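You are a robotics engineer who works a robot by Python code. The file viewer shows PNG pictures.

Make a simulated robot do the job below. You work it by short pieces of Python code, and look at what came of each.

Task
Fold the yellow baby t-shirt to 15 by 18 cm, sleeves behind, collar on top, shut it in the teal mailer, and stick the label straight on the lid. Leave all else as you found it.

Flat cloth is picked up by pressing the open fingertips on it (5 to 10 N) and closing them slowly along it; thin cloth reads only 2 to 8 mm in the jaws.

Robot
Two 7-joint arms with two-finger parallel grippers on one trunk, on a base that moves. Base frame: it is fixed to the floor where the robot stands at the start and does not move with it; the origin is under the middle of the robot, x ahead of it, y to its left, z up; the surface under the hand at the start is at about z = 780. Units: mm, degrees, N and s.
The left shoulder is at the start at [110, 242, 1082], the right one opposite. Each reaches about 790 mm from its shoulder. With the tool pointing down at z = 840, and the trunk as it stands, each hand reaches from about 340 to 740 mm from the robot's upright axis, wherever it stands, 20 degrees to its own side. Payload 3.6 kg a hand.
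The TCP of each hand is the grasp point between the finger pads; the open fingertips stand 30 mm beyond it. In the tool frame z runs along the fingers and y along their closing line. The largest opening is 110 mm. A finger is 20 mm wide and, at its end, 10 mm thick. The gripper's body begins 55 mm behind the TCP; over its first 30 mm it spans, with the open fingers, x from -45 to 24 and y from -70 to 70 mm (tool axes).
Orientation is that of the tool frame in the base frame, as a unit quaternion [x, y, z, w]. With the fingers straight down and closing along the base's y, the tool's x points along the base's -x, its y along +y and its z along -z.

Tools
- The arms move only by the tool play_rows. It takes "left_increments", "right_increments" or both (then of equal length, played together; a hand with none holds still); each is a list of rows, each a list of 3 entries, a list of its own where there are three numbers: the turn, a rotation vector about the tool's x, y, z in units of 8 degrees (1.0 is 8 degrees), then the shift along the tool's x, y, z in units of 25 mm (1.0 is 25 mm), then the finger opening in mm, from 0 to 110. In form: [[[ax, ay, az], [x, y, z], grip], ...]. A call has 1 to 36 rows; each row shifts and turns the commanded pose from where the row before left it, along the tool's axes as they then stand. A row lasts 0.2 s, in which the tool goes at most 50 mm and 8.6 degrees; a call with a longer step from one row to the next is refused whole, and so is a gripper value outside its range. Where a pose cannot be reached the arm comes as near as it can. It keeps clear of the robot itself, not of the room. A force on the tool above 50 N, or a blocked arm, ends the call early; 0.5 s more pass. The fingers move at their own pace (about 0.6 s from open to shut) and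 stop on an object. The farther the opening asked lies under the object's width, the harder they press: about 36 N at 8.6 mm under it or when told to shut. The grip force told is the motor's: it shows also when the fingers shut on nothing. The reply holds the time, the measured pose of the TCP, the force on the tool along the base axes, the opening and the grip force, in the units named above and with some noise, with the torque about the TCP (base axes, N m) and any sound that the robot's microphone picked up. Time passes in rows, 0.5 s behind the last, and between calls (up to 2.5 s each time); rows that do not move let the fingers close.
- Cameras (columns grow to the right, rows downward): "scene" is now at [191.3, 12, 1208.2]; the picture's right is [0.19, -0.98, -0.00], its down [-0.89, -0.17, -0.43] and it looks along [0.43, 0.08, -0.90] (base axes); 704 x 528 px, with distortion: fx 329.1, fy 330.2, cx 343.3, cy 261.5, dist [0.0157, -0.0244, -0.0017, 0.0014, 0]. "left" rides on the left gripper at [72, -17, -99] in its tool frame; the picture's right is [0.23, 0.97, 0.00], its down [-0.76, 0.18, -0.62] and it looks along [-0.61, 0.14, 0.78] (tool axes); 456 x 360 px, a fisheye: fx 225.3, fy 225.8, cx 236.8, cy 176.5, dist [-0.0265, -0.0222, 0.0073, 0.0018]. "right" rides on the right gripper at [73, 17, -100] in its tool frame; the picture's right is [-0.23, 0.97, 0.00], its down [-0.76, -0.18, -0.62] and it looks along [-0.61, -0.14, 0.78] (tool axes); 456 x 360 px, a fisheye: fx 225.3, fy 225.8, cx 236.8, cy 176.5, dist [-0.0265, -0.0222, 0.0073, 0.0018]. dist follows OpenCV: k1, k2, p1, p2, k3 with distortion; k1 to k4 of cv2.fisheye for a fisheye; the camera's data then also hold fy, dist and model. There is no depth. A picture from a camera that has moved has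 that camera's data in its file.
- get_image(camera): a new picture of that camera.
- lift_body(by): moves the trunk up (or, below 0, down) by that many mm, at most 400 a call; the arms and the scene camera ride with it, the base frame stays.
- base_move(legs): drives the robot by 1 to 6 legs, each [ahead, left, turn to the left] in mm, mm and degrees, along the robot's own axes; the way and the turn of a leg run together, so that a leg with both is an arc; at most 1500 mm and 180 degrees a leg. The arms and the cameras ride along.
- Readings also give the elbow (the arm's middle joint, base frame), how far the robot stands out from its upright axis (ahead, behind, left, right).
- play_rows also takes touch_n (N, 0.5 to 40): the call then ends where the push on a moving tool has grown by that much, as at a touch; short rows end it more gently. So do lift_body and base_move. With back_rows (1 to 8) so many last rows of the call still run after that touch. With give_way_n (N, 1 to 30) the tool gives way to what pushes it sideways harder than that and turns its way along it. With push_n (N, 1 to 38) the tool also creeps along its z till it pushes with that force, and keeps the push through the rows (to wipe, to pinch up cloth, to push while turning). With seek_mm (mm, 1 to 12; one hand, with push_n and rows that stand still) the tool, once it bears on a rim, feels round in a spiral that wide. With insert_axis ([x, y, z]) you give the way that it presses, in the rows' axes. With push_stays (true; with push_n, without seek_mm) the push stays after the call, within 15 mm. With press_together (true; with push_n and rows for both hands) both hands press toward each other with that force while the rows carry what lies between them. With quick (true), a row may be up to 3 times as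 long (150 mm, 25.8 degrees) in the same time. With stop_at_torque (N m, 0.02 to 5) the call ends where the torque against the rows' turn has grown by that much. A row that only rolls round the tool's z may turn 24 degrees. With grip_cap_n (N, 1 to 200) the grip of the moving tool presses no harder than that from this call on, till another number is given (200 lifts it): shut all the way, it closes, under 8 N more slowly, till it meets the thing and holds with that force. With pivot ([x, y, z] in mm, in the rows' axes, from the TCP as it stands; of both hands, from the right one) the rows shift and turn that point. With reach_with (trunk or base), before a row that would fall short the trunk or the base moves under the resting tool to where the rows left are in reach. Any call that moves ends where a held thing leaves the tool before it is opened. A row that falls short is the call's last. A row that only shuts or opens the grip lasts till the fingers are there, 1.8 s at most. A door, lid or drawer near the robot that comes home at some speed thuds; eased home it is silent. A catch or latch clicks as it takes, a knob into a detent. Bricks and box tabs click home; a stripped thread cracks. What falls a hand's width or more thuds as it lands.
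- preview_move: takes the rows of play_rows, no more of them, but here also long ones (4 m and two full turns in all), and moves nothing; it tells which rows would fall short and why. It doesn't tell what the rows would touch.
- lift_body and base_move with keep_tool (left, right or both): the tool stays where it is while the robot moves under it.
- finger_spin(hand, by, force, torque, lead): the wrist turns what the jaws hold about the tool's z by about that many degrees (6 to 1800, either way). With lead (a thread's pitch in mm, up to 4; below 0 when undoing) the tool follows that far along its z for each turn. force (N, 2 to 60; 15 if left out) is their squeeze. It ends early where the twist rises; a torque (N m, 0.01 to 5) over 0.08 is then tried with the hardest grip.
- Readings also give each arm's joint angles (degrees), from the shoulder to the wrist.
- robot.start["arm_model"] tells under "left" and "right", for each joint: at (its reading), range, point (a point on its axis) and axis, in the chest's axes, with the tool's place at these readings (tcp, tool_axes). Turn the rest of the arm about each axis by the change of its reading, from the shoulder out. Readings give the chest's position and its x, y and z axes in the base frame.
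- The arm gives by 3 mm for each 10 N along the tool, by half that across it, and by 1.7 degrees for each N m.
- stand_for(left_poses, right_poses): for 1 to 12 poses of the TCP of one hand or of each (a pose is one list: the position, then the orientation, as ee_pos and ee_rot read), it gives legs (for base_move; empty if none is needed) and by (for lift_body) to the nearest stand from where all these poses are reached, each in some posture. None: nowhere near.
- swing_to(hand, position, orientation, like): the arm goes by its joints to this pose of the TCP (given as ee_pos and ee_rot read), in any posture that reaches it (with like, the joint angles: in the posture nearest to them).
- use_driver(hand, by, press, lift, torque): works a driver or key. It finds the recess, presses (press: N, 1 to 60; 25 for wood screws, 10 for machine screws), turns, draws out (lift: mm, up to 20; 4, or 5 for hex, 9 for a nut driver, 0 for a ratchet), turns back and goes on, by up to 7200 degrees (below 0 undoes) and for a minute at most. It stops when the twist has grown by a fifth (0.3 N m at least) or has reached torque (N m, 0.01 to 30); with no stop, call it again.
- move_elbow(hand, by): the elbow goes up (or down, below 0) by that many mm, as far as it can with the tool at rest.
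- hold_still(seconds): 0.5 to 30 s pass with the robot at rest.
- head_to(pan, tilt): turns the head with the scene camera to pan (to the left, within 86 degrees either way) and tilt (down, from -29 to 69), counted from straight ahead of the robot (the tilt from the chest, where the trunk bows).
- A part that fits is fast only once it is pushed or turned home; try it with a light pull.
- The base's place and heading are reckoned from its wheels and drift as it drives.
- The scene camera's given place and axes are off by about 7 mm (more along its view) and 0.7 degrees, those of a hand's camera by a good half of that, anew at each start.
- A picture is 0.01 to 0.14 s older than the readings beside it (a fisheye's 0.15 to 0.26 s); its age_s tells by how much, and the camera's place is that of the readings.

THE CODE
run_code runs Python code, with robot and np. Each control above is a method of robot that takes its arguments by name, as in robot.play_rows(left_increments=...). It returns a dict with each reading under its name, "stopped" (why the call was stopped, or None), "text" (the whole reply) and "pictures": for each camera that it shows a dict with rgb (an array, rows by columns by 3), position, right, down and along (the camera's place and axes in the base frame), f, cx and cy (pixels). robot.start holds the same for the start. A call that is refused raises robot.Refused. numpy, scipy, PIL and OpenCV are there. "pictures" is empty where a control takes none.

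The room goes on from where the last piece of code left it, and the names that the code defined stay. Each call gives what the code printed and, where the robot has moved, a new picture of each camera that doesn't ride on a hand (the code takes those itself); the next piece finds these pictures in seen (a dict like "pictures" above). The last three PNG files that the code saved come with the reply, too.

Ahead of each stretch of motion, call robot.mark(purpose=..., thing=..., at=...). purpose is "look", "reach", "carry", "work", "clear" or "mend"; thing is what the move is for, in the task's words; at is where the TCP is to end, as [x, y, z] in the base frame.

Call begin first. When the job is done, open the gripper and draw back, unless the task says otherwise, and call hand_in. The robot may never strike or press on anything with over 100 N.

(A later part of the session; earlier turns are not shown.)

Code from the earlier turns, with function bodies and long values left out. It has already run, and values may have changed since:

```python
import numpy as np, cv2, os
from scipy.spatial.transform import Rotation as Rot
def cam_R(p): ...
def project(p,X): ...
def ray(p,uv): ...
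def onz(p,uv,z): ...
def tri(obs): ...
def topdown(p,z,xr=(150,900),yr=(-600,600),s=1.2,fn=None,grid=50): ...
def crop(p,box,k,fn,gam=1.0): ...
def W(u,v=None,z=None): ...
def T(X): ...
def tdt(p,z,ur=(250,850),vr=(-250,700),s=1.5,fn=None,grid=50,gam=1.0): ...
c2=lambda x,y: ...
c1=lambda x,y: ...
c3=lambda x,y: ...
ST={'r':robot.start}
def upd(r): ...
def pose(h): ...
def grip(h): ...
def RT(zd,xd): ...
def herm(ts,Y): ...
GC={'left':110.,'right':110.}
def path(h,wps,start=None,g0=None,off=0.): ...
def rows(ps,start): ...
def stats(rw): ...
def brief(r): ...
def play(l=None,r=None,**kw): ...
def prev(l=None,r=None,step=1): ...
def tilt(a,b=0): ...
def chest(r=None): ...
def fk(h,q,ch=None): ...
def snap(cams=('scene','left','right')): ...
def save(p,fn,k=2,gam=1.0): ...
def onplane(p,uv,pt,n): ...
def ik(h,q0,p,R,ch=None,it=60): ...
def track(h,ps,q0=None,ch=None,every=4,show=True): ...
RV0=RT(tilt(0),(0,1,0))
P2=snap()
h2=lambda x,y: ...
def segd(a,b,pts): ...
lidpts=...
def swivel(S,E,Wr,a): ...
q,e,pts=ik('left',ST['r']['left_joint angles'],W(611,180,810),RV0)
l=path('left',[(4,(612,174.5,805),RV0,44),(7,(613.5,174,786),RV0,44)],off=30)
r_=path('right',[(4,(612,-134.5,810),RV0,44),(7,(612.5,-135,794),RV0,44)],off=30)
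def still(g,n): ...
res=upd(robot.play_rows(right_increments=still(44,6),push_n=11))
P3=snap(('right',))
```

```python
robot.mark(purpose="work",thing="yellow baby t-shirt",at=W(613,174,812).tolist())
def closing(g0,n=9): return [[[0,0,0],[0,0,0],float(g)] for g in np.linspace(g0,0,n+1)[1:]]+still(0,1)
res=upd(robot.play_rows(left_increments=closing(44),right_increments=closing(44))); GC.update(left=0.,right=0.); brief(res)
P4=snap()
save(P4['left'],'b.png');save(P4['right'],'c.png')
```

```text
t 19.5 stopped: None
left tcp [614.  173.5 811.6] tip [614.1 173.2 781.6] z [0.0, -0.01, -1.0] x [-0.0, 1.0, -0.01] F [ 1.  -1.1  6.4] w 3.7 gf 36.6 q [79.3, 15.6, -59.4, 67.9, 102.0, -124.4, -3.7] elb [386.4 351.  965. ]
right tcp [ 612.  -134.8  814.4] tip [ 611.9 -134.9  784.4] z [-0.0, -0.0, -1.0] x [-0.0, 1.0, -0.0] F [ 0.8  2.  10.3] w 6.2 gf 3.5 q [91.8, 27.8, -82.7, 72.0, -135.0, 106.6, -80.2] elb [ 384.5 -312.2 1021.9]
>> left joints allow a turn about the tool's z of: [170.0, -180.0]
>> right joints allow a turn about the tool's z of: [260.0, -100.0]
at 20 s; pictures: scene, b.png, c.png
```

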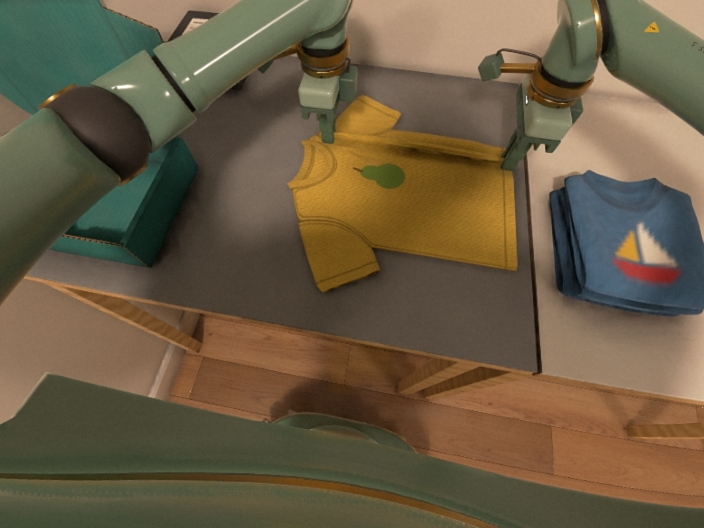

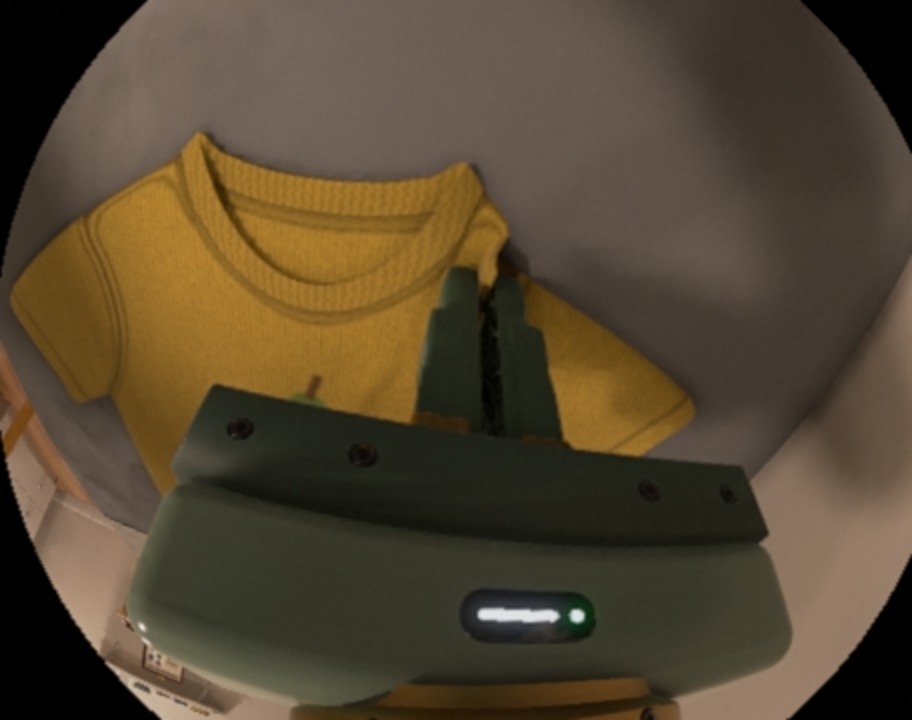

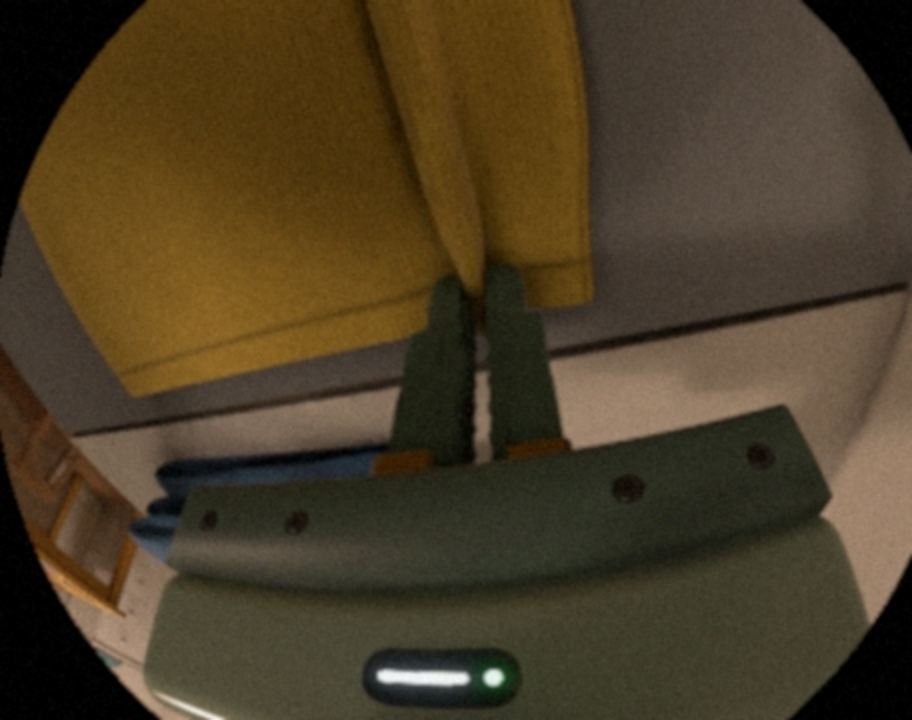

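```python
res=robot.get_image(camera='right'); print(res['text'])
crop(res['pictures']['right'],(170,90,310,200),8,'c.png',0.7)
```

```text
taken
at 20 s; pictures: c.png
```

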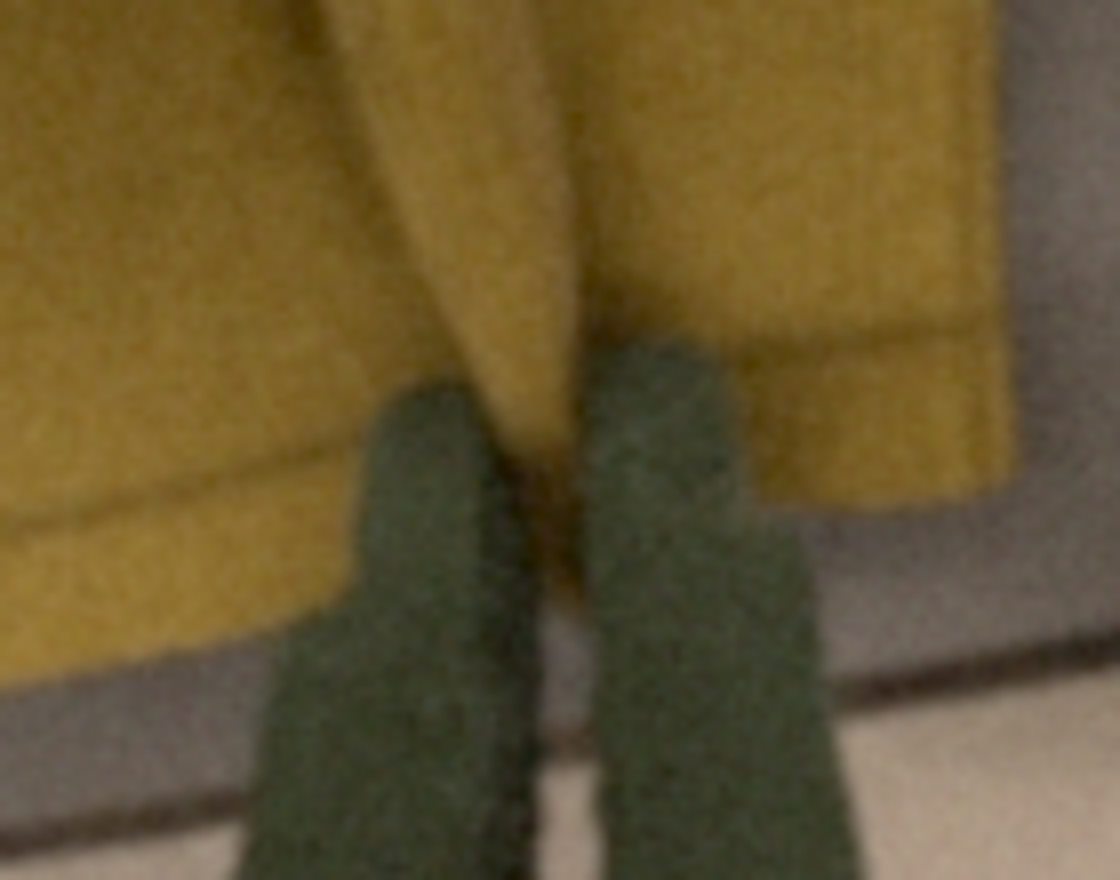

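```python
res=upd(robot.hold_still(seconds=0.5)); brief(res)
```

```text
t 20.0 stopped: None
left tcp [614.  173.5 811.6] tip [614.1 173.2 781.6] z [0.0, -0.01, -1.0] x [-0.0, 1.0, -0.01] F [ 0.9 -1.2  6.5] w 3.7 gf 36.2 q [79.3, 15.6, -59.4, 67.9, 102.0, -124.4, -3.7] elb [386.4 351.  965. ]
right tcp [ 612.  -134.8  814.4] tip [ 611.9 -134.9  784.4] z [-0.0, -0.0, -1.0] x [-0.0, 1.0, -0.0] F [ 0.9  1.8 10.2] w 6.2 gf 3.6 q [91.8, 27.8, -82.7, 72.0, -135.0, 106.6, -80.2] elb [ 384.5 -312.2 1021.9]
at 20 s; pictures: scene
```

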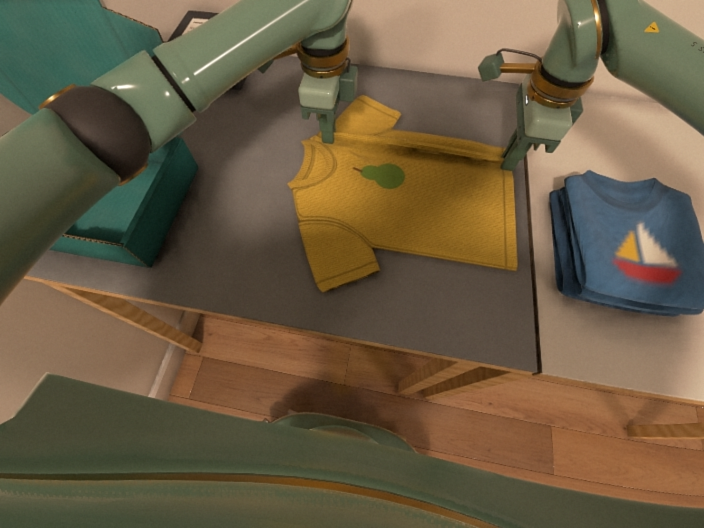

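```python
res=upd(robot.play_rows(right_increments=still(0,1))); brief(res); print(res['text'])
```

```text
t 20.3 stopped: None
left tcp [614.  173.5 811.6] tip [614.1 173.2 781.6] z [0.0, -0.01, -1.0] x [-0.0, 1.0, -0.01] F [ 0.9 -1.2  6.6] w 3.7 gf 35.7 q [79.3, 15.6, -59.4, 67.9, 102.0, -124.4, -3.7] elb [386.4 351.  965. ]
right tcp [ 612.  -134.8  814.4] tip [ 611.9 -134.9  784.4] z [-0.0, -0.0, -1.0] x [-0.0, 1.0, -0.0] F [ 0.9  1.8 10.3] w 6.2 gf 3.4 q [91.8, 27.8, -82.7, 72.0, -135.0, 106.6, -80.2] elb [ 384.5 -312.2 1021.9]
>> right joints allow a turn about the tool's z of: [260.0, -100.0]
time: 20.3
left_ee_pos: [637.4, -28.1, 811.6]
left_ee_rot: [0.811, 0.586, -0.002, 0.004]
left_wrist_force: [0.5, -1.4, 6.6]
left_mean force: [0.43, -1.3, 6.38]
left_ft_torque: [0.08, -0.03, -0.02]
left_grip_width: 3.7
left_gripper_force: 35.7
left_joint angles: [79.3, 15.6, -59.4, 67.9, 102.0, -124.4, -3.7]
left_elbow: [477.1, 211.9, 965.0]
right_ee_pos: [538.7, -320.1, 814.4]
right_ee_rot: [0.81, 0.586, -0.002, 0.0]
right_wrist_force: [1.4, 1.4, 10.3]
right_mean force: [1.34, 1.49, 10.35]
right_ft_torque: [0.0, 0.21, 0.0]
right_grip_width: 6.2
right_gripper_force: 3.4
right_joint angles: [91.8, 27.8, -82.7, 72.0, -135.0, 106.6, -80.2]
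right_elbow: [267.0, -417.1, 1021.9]
right joints allow a turn about the tool's z of: [260.0, -100.0]
trunk travel left (down, up): [-200.0, 563.0]
robot x, y, heading: [10.5, 50.6, -18.3]
stands out: [680.0, 300.0, 380.0, 430.0]
chest position: [93.8, 21.3, 1087.0]
chest axes: [[0.9187, -0.3049, -0.2508], [0.315, 0.9491, 0.0], [0.2381, -0.079, 0.968]]
head pan, tilt: [10.7, 64.3]
at 20 s; pictures: scene
```

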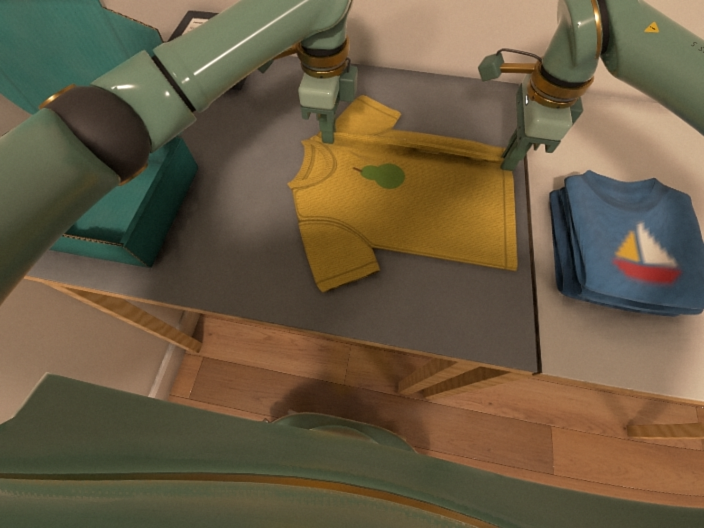

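```python
res=upd(robot.play_rows(right_increments=still(0,2),grip_cap_n=30)); brief(res)
```

```text
t 20.8 stopped: None
left tcp [614.  173.5 811.6] tip [614.1 173.2 781.6] z [0.0, -0.01, -1.0] x [-0.0, 1.0, -0.01] F [ 0.3 -1.1  6.7] w 3.7 gf 35.9 q [79.4, 15.6, -59.4, 67.9, 102.1, -124.4, -3.7] elb [386.4 351.  965. ]
right tcp [ 611.6 -134.7  814.5] tip [ 611.7 -134.7  784.5] z [0.0, -0.0, -1.0] x [-0.0, 1.0, -0.0] F [ 2.4  1.  10.3] w 3.2 gf 25.9 q [91.7, 27.9, -82.6, 72.4, -135.1, 106.5, -79.9] elb [ 384.8 -313.  1020.9]
>> right joints allow a turn about the tool's z of: [260.0, -100.0]
at 21 s; pictures: scene
```

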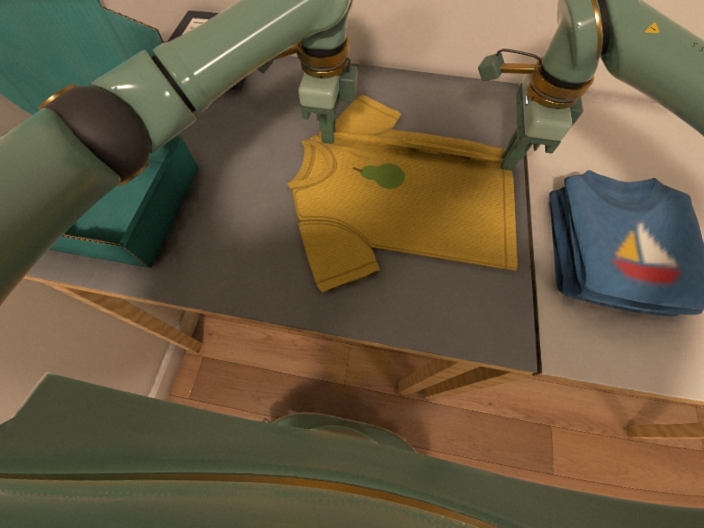

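```python
R35=RT(tilt(35),(0,1,0));R25=RT(tilt(25),(0,1,0));R10=RT(tilt(8),(0,1,0))
def both(wps,off=30,dv=-308.5,du=-2,dz=2.8):
    return (path('left',wps,off=off), path('right',[(t,(p[0]+du,p[1]+dv,p[2]+dz),R,g) for t,p,R,g in wps],off=off))
l,r_=both([(6,(610,173,870),R10,0),(13,(650,178,1010),R25,0),(20,(715,185,1085),R35,0)])
o=track('left',l,show=False); print([round(segd(p[3],p[5],lidpts)) for q,e,p in o])
prev(l,r_)
robot.mark(purpose="work",thing="yellow baby t-shirt",at=W(698,185,1110).tolist())
res=play(l,r_)
P5=snap()
save(P5['left'],'b.png');save(P5['right'],'c.png')
```

```text
[63, 62, 61, 62, 67, 73, 79, 87, 94, 94, 94, 95, 96, 98, 100, 102, 105, 108, 110, 111]
every row is in reach
left_increments n 20 max 22.5 mm 2.8 deg
right_increments n 20 max 22.5 mm 2.8 deg
t 25.4 stopped: None
left tcp [ 699.7  182.8 1105.8] tip [ 716.7  183.  1081.1] z [0.57, 0.01, -0.82] x [0.0, 1.0, 0.01] F [ 0.2 -0.  -0.1] w 3.7 gf 36.3 q [105.2, 13.8, -51.9, 67.2, 91.0, -123.8, -8.8] elb [ 410.2  343.1 1104.1]
right tcp [ 697.3 -123.2 1108.7] tip [ 714.5 -123.3 1084.1] z [0.57, -0.0, -0.82] x [0.0, 1.0, -0.0] F [1.2 0.3 2. ] w 3.0 gf 35.8 q [117.9, 25.2, -76.9, 70.2, -142.6, 105.1, -79.8] elb [ 386.3 -298.6 1156.8]
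>> left joints allow a turn about the tool's z of: [160.0, -180.0]
>> right joints allow a turn about the tool's z of: [260.0, -100.0]
at 26 s; pictures: scene, b.png, c.png
```

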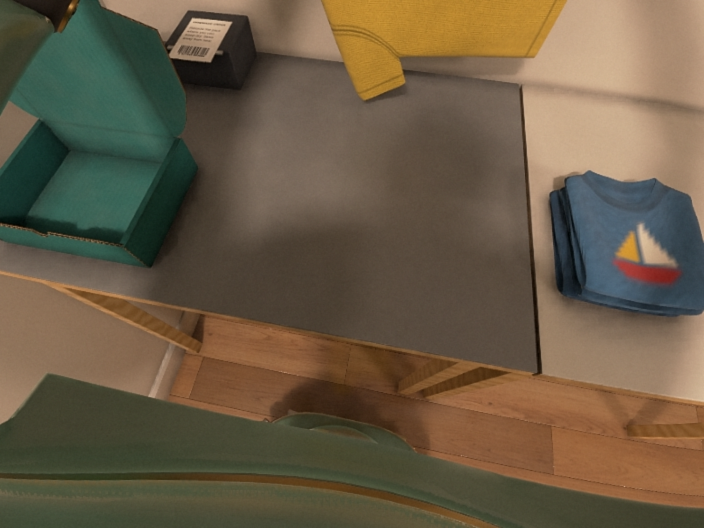

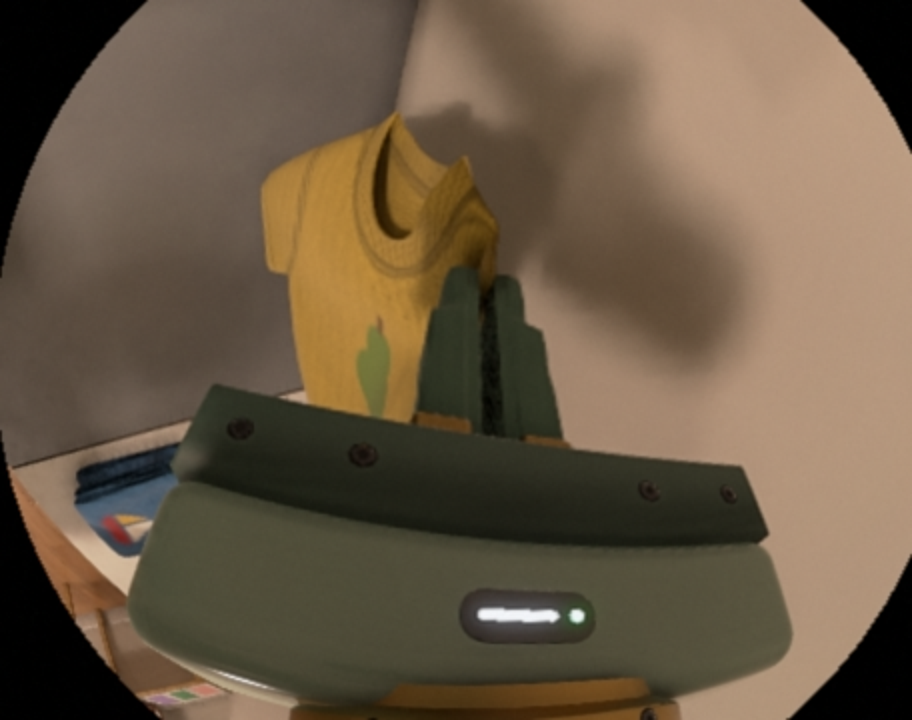

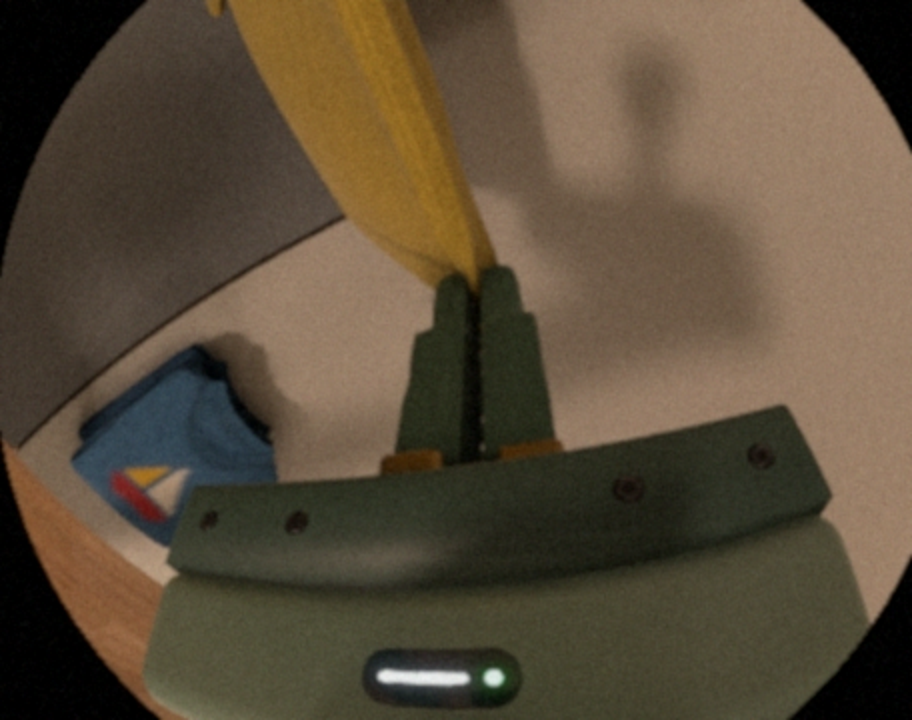

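```python
X,e=tri([(P5['scene'],(365,100)),(P5['left'],h2(264,186))]);print(T(X),e)
X,e=tri([(P5['scene'],(405,84)),(P5['left'],h2(270,272))]);print(T(X),e)
crop(P5['scene'],(140,0,290,110),8,'c.png',0.8)
R20=RT(tilt(22),(0,1,0))
l,r_=both([(4,(712,185,1050),R35,0),(10,(640,185,960),R35,0),(17,(520,185,855),R25,0),(24,(420,185,792),R20,0)])
o=track('left',l); print([round(segd(p[3],p[5],lidpts)) for q,e,p in o]); o=track('right',r_)
prev(l,r_)
```

```text
[703.8 120.4 794.8] [array([-0.6,  0.3]), array([0.2, 0.5])]
[702.1  54.8 835.7] [array([-0.7,  0.5]), array([0.4, 0.7])]
4 [ 101.   16.  -53.   73.   89. -122.   -7.] err 0.0 elb [ 409.  357. 1079.] wr [ 586.  185. 1230.]
8 [  92.   23.  -55.   91.   90. -123.    3.] err 0.0 elb [ 395.  392. 1036.] wr [ 544.  185. 1172.]
12 [  84.   30.  -59.  108.   91. -125.   15.] err 0.0 elb [ 373.  426. 1000.] wr [ 488.  185. 1112.]
16 [  79.   35.  -64.  119.   96. -127.   26.] err 0.0 elb [353. 447. 978.] wr [ 440.  185. 1065.]
20 [  73.   38.  -70.  131.   93. -128.   36.] err 0.0 elb [332. 463. 956.] wr [ 379.  185. 1021.]
24 [  69.   40.  -75.  138.   90. -130.   43.] err 0.0 elb [318. 468. 940.] wr [338. 185. 996.]
[110, 106, 102, 99, 96, 93, 92, 94, 97, 101, 102, 104, 107, 111, 115, 121, 127, 136, 146, 158, 169, 178, 184, 186]
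4 [ 114.   28.  -77.   76. -144.  103.  -76.] err 0.2 elb [ 386. -312. 1137.] wr [ 584. -124. 1233.]
8 [ 108.   35.  -77.   93. -148.  103.  -65.] err 0.0 elb [ 373. -347. 1103.] wr [ 542. -124. 1175.]
12 [ 101.   42.  -79.  110. -153.  104.  -55.] err 0.0 elb [ 354. -378. 1072.] wr [ 485. -124. 1115.]
16 [  95.   45.  -82.  122. -154.  106.  -49.] err 0.0 elb [ 338. -395. 1048.] wr [ 438. -124. 1068.]
20 [  89.   49.  -86.  134. -160.  108.  -40.] err 0.0 elb [ 322. -408. 1024.] wr [ 377. -124. 1024.]
24 [  92.   50.  -97.  141. -164.  105.  -29.] err 0.0 elb [ 320. -411. 1029.] wr [ 336. -124.  999.]
every row is in reach
at 26 s; pictures: scene, c.png
```

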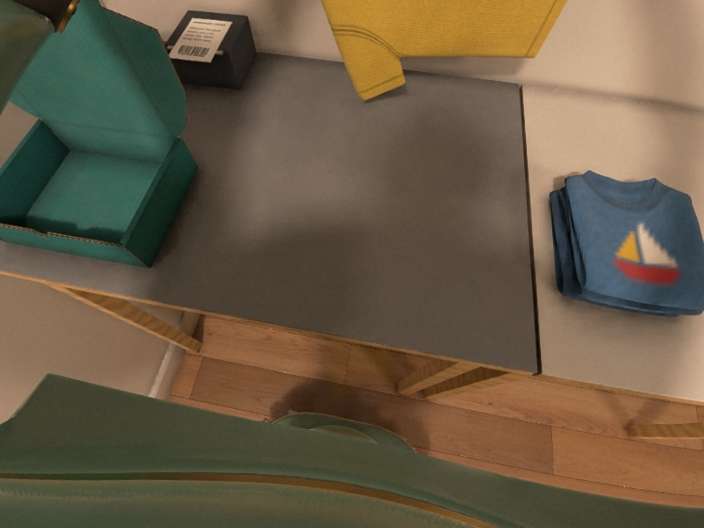

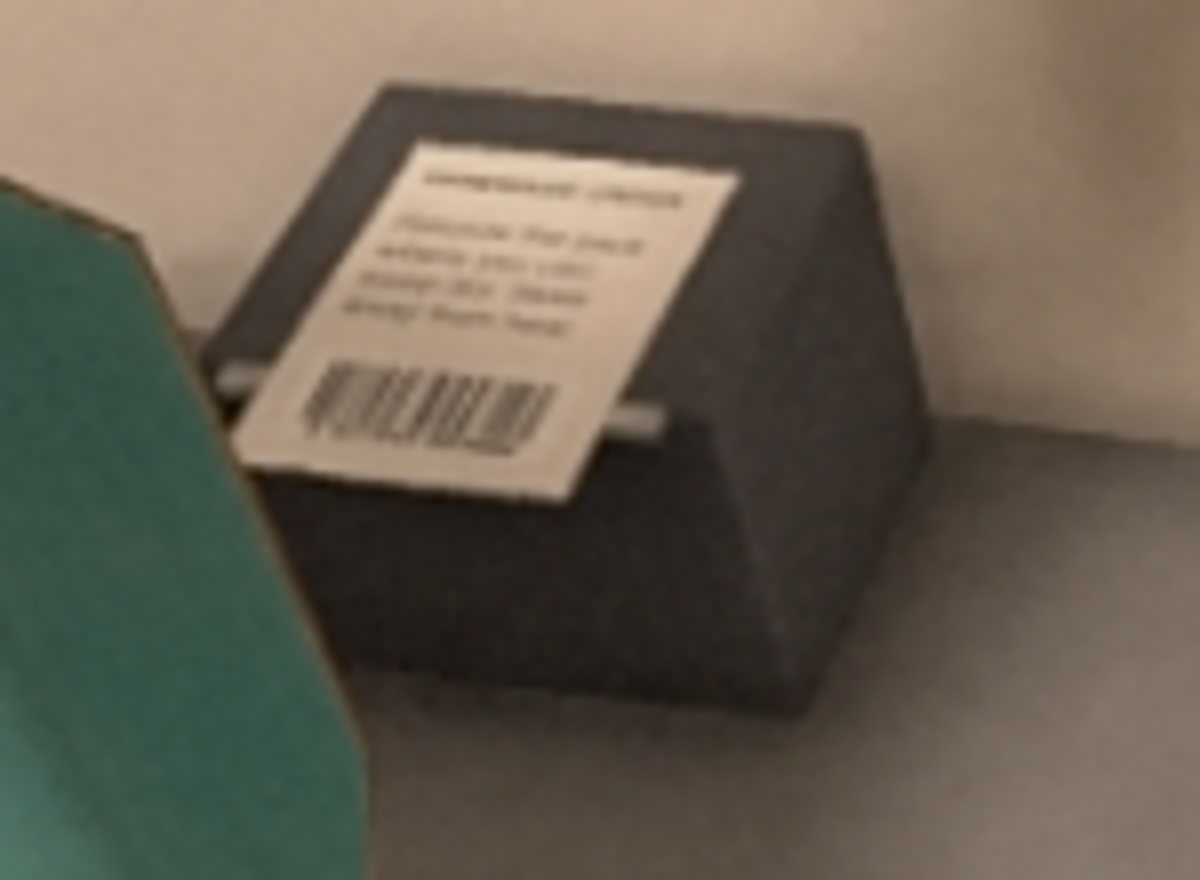

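```python
R15=RT(tilt(15),(0,1,0))
l,r_=both([(3,(703,185,1064),R35,0),(8,(630,185,1008),R35,0),(17,(490,185,868),R25,0),(25,(400,185,790),R15,0)])
pr=prev(l,r_)
if 'every row' in pr['text']:
    robot.mark(purpose="work",thing="yellow baby t-shirt",at=W(392,185,819).tolist())
    res=play(l,r_)
    P6=snap()
    tdt(P6['scene'],782,(280,800),(-220,280),2,'a.png');save(P6['left'],'b.png');save(P6['right'],'c.png')
```

```text
every row is in reach
left_increments n 25 max 23.0 mm 1.7 deg
right_increments n 25 max 23.0 mm 1.7 deg
t 31.0 stopped: None
left tcp [391.8 184.4 818.8] tip [399.6 184.3 789.8] z [0.26, -0.0, -0.97] x [-0.0, 1.0, -0.0] F [0.7 0.  0.2] w 3.7 gf 36.0 q [71.9, 39.6, -75.3, 137.1, 98.7, -128.9, 44.8] elb [324.1 468.4 949. ]
right tcp [ 390.1 -124.   823.1] tip [ 397.9 -124.   794.1] z [0.26, -0.0, -0.97] x [-0.0, 1.0, -0.0] F [1.6 0.6 3.2] w 3.0 gf 36.7 q [85.0, 49.8, -87.9, 140.3, -159.4, 111.7, -37.1] elb [ 313.  -411.6 1008.1]
>> left joints allow a turn about the tool's z of: [230.0, -130.0]
>> right joints allow a turn about the tool's z of: [210.0, -180.0]
at 31 s; pictures: scene, a.png, b.png, c.png
```

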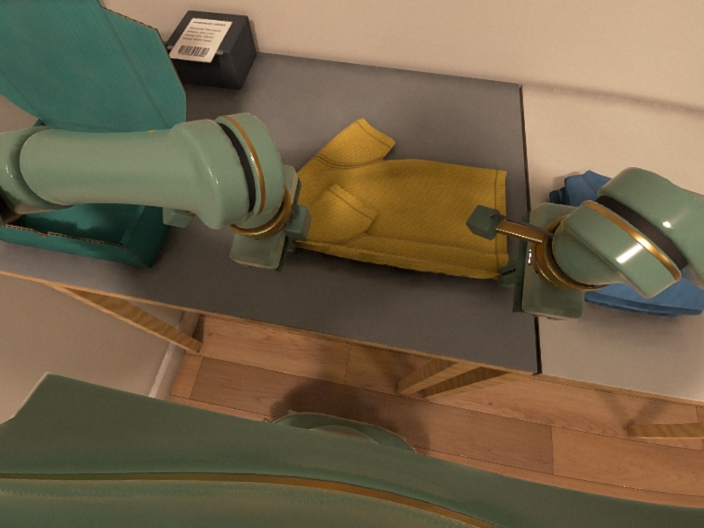

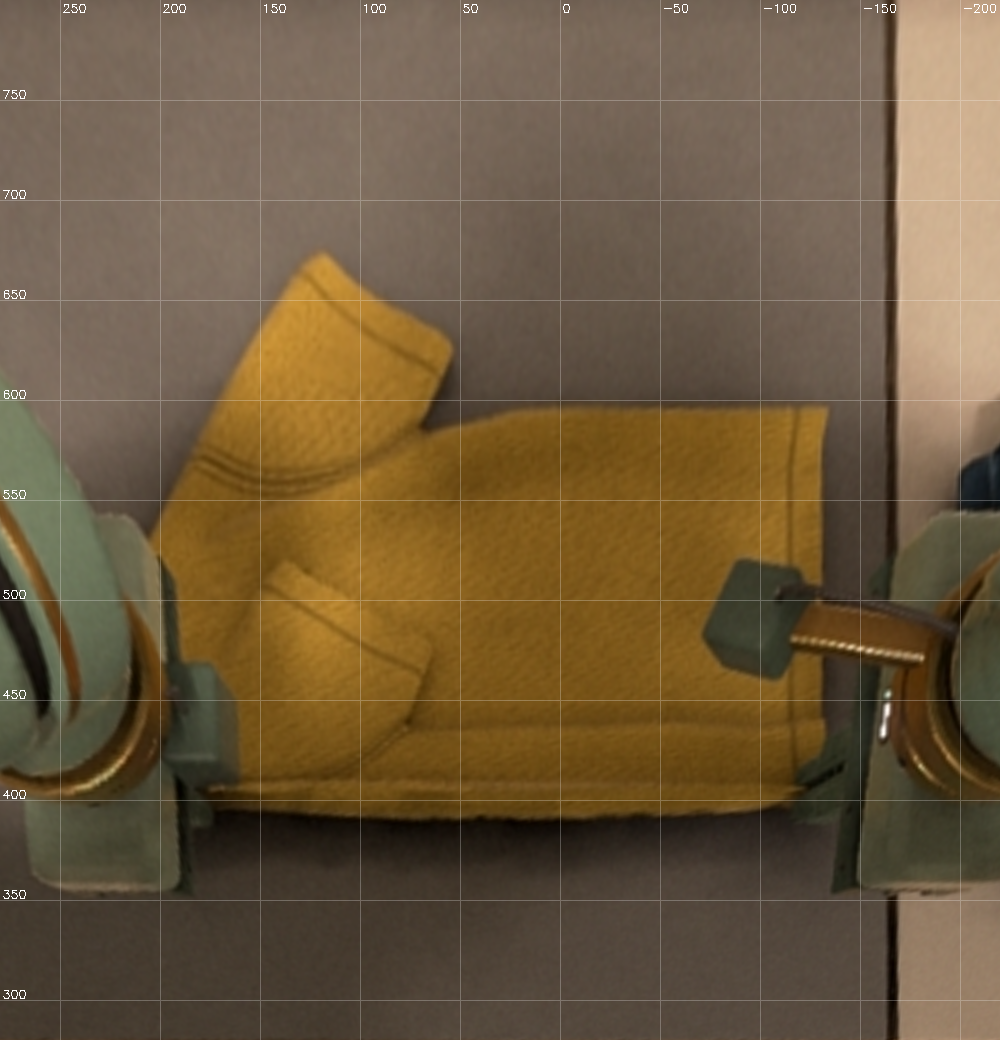

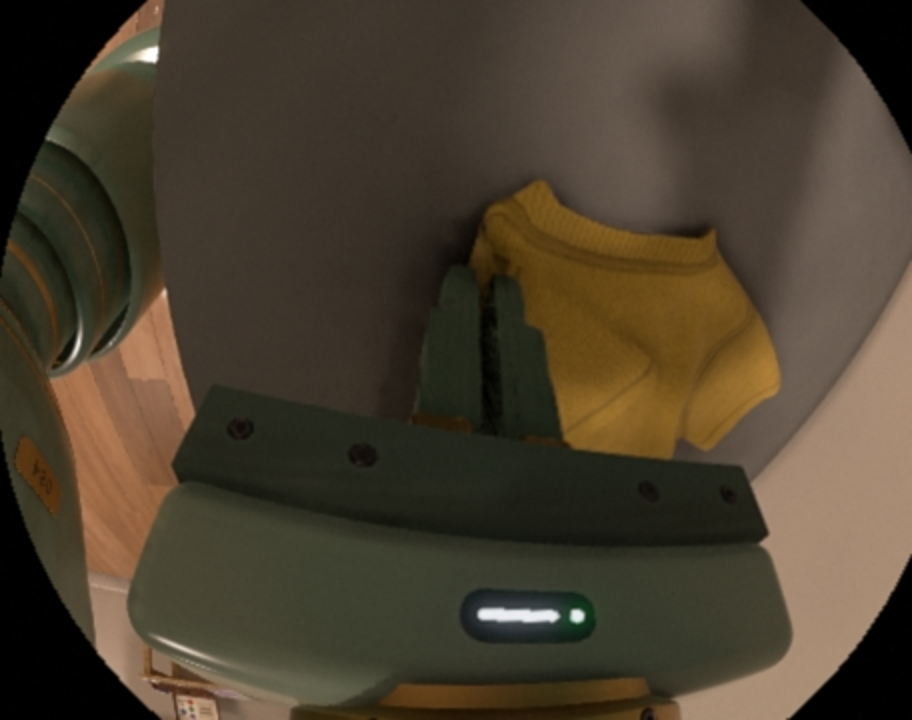

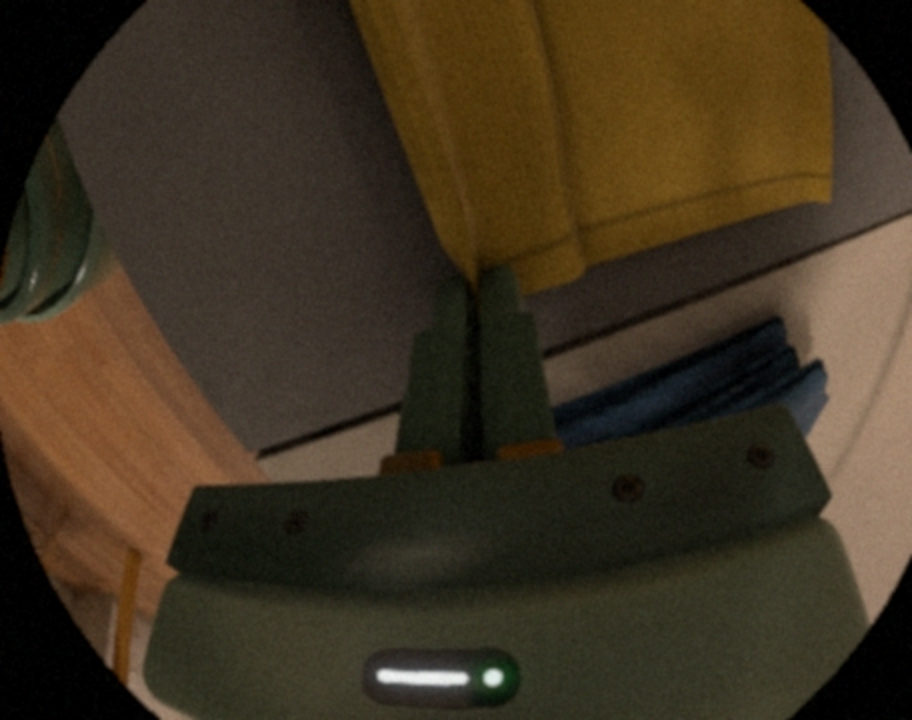

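```python
robot.mark(purpose="clear",thing="yellow baby t-shirt",at=W(380,185,870).tolist())
l=path('left',[(3,(399,184.5,791),R15,32),(8,(384,184,840),R15,32)],off=30)
r_=path('right',[(3,(397,-124,795),R15,32),(8,(384,-126,844),R15,32)],off=30)
l2=path('left',[(3,(399,184.5,791),R15,32),(7,(385,184,832),R15,32),(12,(450,165,875),R10,32),(21,(640,117,835),RV0,32)],off=30)
r2=path('right',[(3,(397,-124,795),R15,32),(7,(385,-126,836),R15,32),(12,(440,-122,870),R10,32),(21,(572,-118,835),RV0,32)],off=30)
o=track('left',l2,show=False); print([round(segd(p[3],p[5],lidpts)) for q,e,p in o])
pr=prev(l2,r2)
if 'every row' in pr['text']:
    res=play(l2[:8],r2[:8]) if False else None
    robot.mark(purpose="reach",thing="yellow baby t-shirt",at=W(640,117,865).tolist())
    res=play(l2,r2,grip_cap_n=200)
    P7=snap()
    tdt(P7['scene'],782,(280,800),(-220,280),2,'a.png');tdt(P7['left'],773,(350,750),(0,300),3,'b.png',gam=0.8);tdt(P7['right'],785,(350,750),(-200,100),3,'c.png',gam=0.7)
```

```text
[181, 181, 181, 181, 181, 176, 171, 166, 161, 151, 141, 132, 122, 109, 97, 88, 83, 86, 94, 102, 106]
right hand would fall short: row 7 (row 7: joint 4 at its end (1 is at the shoulder); short by 10.0 mm and 0.0 degrees; another posture of the arm reaches the last pose; with reach_with the robot looks for a place from which the rows are in reach)
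at 31 s; pictures: scene
```

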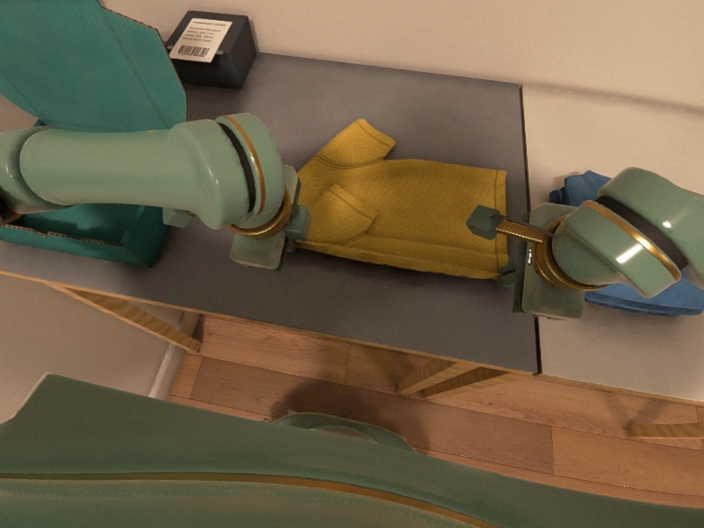

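```python
l2=path('left',[(3,(399,184.5,791),R15,32),(7,(393,184,832),R10,32),(12,(450,165,875),RV0,32),(21,(640,117,835),RV0,32)],off=30)
r2=path('right',[(3,(397,-124,795),R15,32),(7,(391,-126,836),R10,32),(12,(440,-122,870),RV0,32),(21,(572,-118,835),RV0,32)],off=30)
pr=prev(l2,r2)
if 'every row' in pr['text']:
    robot.mark(purpose="clear",thing="yellow baby t-shirt",at=W(640,117,865).tolist())
    res=play(l2,r2,grip_cap_n=200)
    P7=snap()
    tdt(P7['scene'],782,(280,800),(-220,280),2,'a.png');tdt(P7['left'],773,(350,750),(0,300),3,'b.png',gam=0.8);tdt(P7['right'],785,(350,750),(-200,100),3,'c.png',gam=0.7)
```

```text
every row is in reach
left_increments n 21 max 30.1 mm 2.3 deg
right_increments n 21 max 20.5 mm 2.3 deg
t 35.7 stopped: None
left tcp [640.  116.7 865.4] tip [640.1 116.7 835.4] z [0.0, 0.0, -1.0] x [0.0, 1.0, 0.0] F [ 0.5 -0.2 -0.5] w 31.5 gf 0.0 q [89.0, 3.5, -60.0, 52.1, 104.4, -127.2, -3.8] elb [ 408.   285.5 1011.9]
right tcp [ 572.4 -118.6  863.7] tip [ 572.2 -118.5  833.7] z [-0.0, 0.0, -1.0] x [0.0, 1.0, 0.0] F [1.2 0.5 3.9] w 32.0 gf 0.1 q [97.5, 32.3, -84.5, 86.5, -131.9, 111.4, -72.3] elb [ 379.3 -334.9 1051.1]
>> left joints allow a turn about the tool's z of: [170.0, -180.0]
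>> right joints allow a turn about the tool's z of: [260.0, -110.0]
at 36 s; pictures: scene, a.png, b.png, c.png
```

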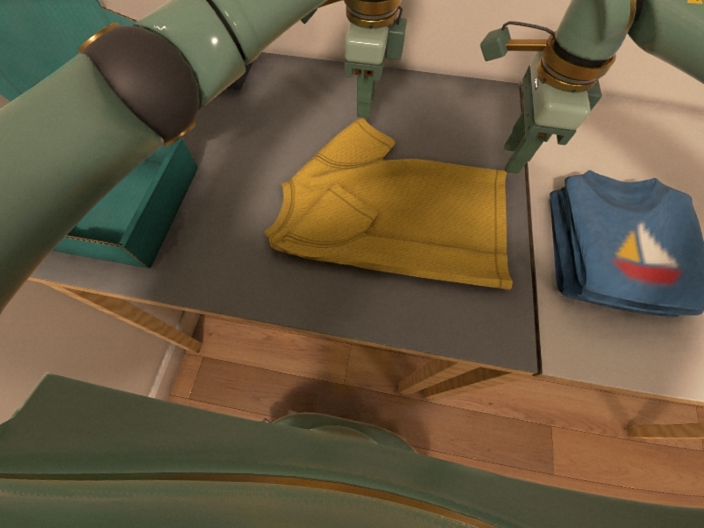

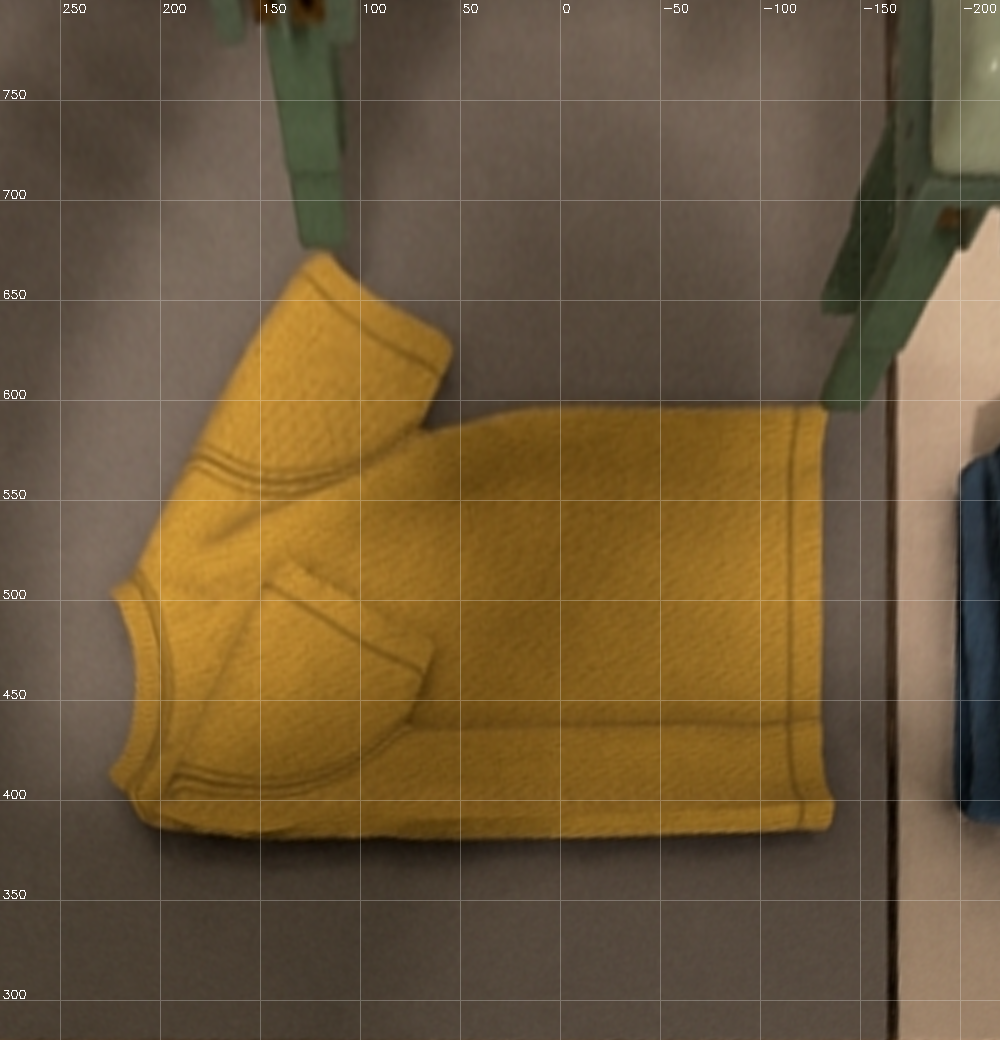

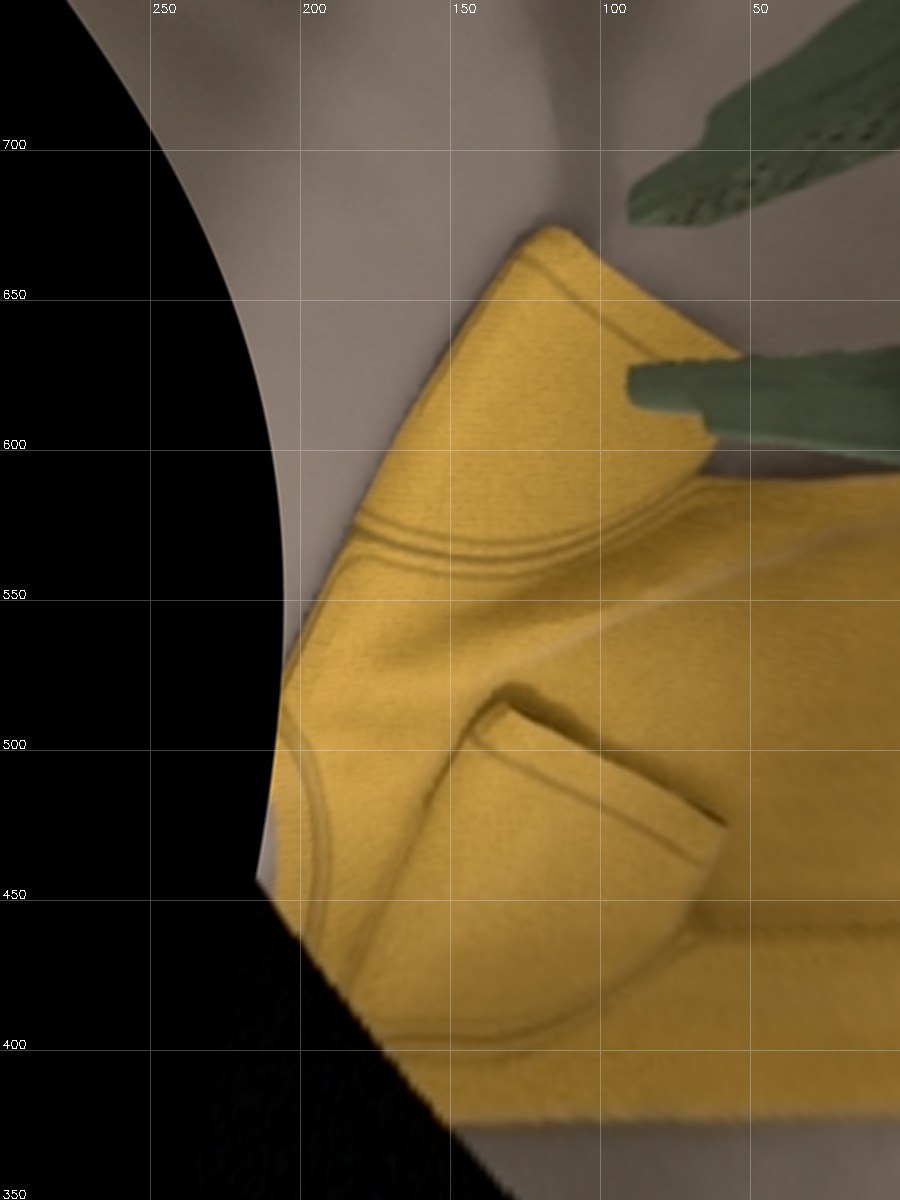

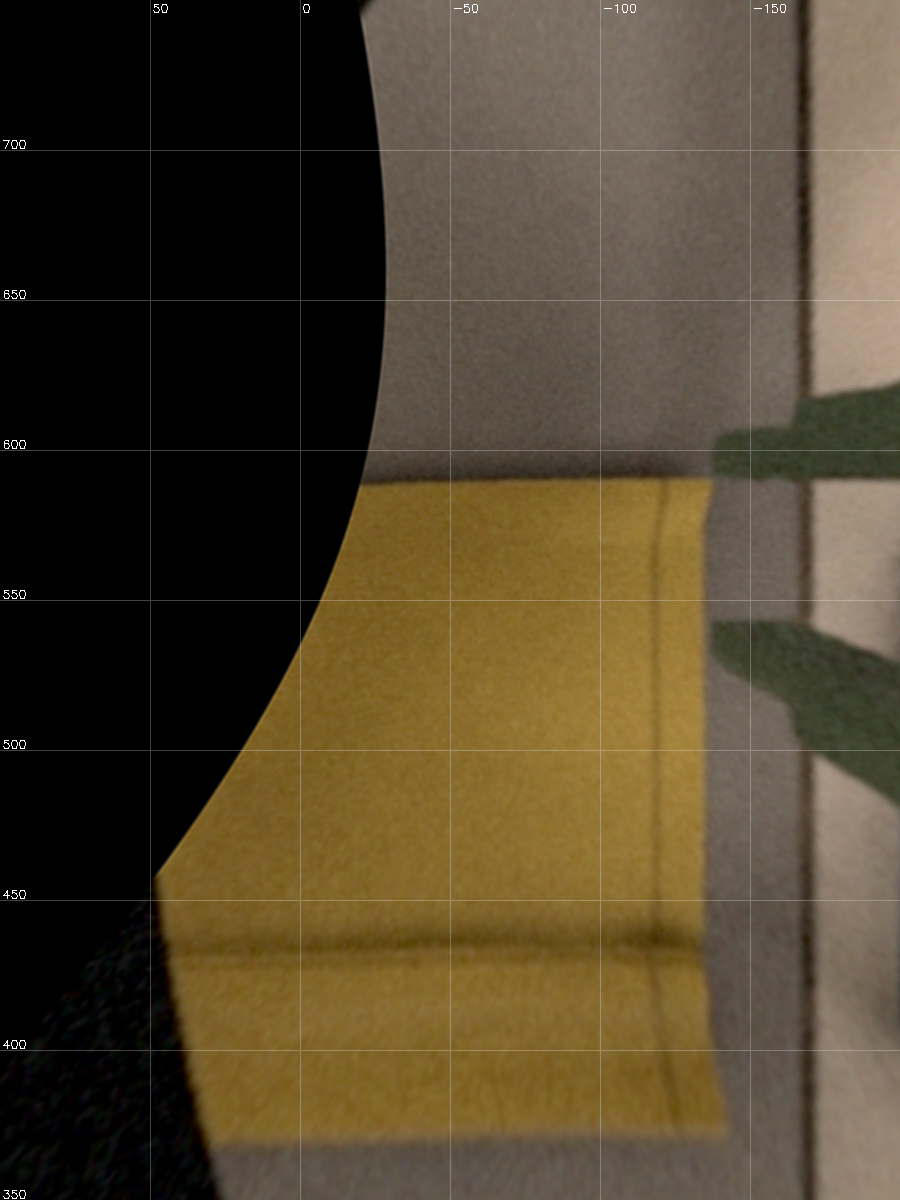

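```python
robot.mark(purpose="reach",thing="yellow baby t-shirt",at=W(645,117,812).tolist())
l=path('left',[(7,(645,117,784),RV0,32)],off=30)
r_=path('right',[(7,(572,-122,787),RV0,27)],off=30)
res=play(l,r_)
res=upd(robot.play_rows(left_increments=still(32,6),right_increments=still(27,6),push_n=9.5)); brief(res)
P8=snap()
save(P8['left'],'b.png');save(P8['right'],'c.png',gam=0.7)
```

```text
left_increments n 7 max 11.0 mm 0.0 deg
right_increments n 7 max 10.0 mm 0.1 deg
t 37.5 stopped: None
left tcp [645.7 117.4 814. ] tip [645.8 117.4 784. ] z [0.0, 0.0, -1.0] x [0.0, 1.0, 0.0] F [ 0.8  0.2 -0.3] w 31.5 gf 0.1 q [85.2, 1.6, -60.3, 46.3, 95.4, -117.9, -12.7] elb [402.2 274.3 992. ]
right tcp [ 572.5 -122.7  817. ] tip [ 572.6 -122.8  787. ] z [0.0, -0.0, -1.0] x [0.0, 1.0, -0.0] F [1.2 0.5 4. ] w 26.9 gf 0.1 q [91.4, 32.2, -83.6, 85.6, -135.5, 107.2, -71.1] elb [ 374.9 -334.  1021. ]
>> left joints allow a turn about the tool's z of: [160.0, -180.0]
>> right joints allow a turn about the tool's z of: [260.0, -110.0]
t 38.9 stopped: None
left tcp [645.4 117.  811.6] tip [645.6 117.1 781.6] z [0.01, 0.0, -1.0] x [0.0, 1.0, 0.0] F [ 1.6  1.9 10. ] w 31.5 gf 0.1 q [85.0, 1.3, -60.4, 45.8, 94.8, -117.3, -13.2] elb [401.8 273.  990.9]
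right tcp [ 571.8 -122.7  814.5] tip [ 572.  -122.8  784.5] z [0.0, -0.0, -1.0] x [0.0, 1.0, -0.0] F [ 1.4 -0.1  9.6] w 26.9 gf 0.2 q [91.0, 32.1, -83.7, 85.3, -135.5, 106.8, -71.1] elb [ 374.5 -333.3 1020. ]
>> left joints allow a turn about the tool's z of: [150.0, -180.0]
>> right joints allow a turn about the tool's z of: [260.0, -110.0]
at 39 s; pictures: scene, b.png, c.png
```

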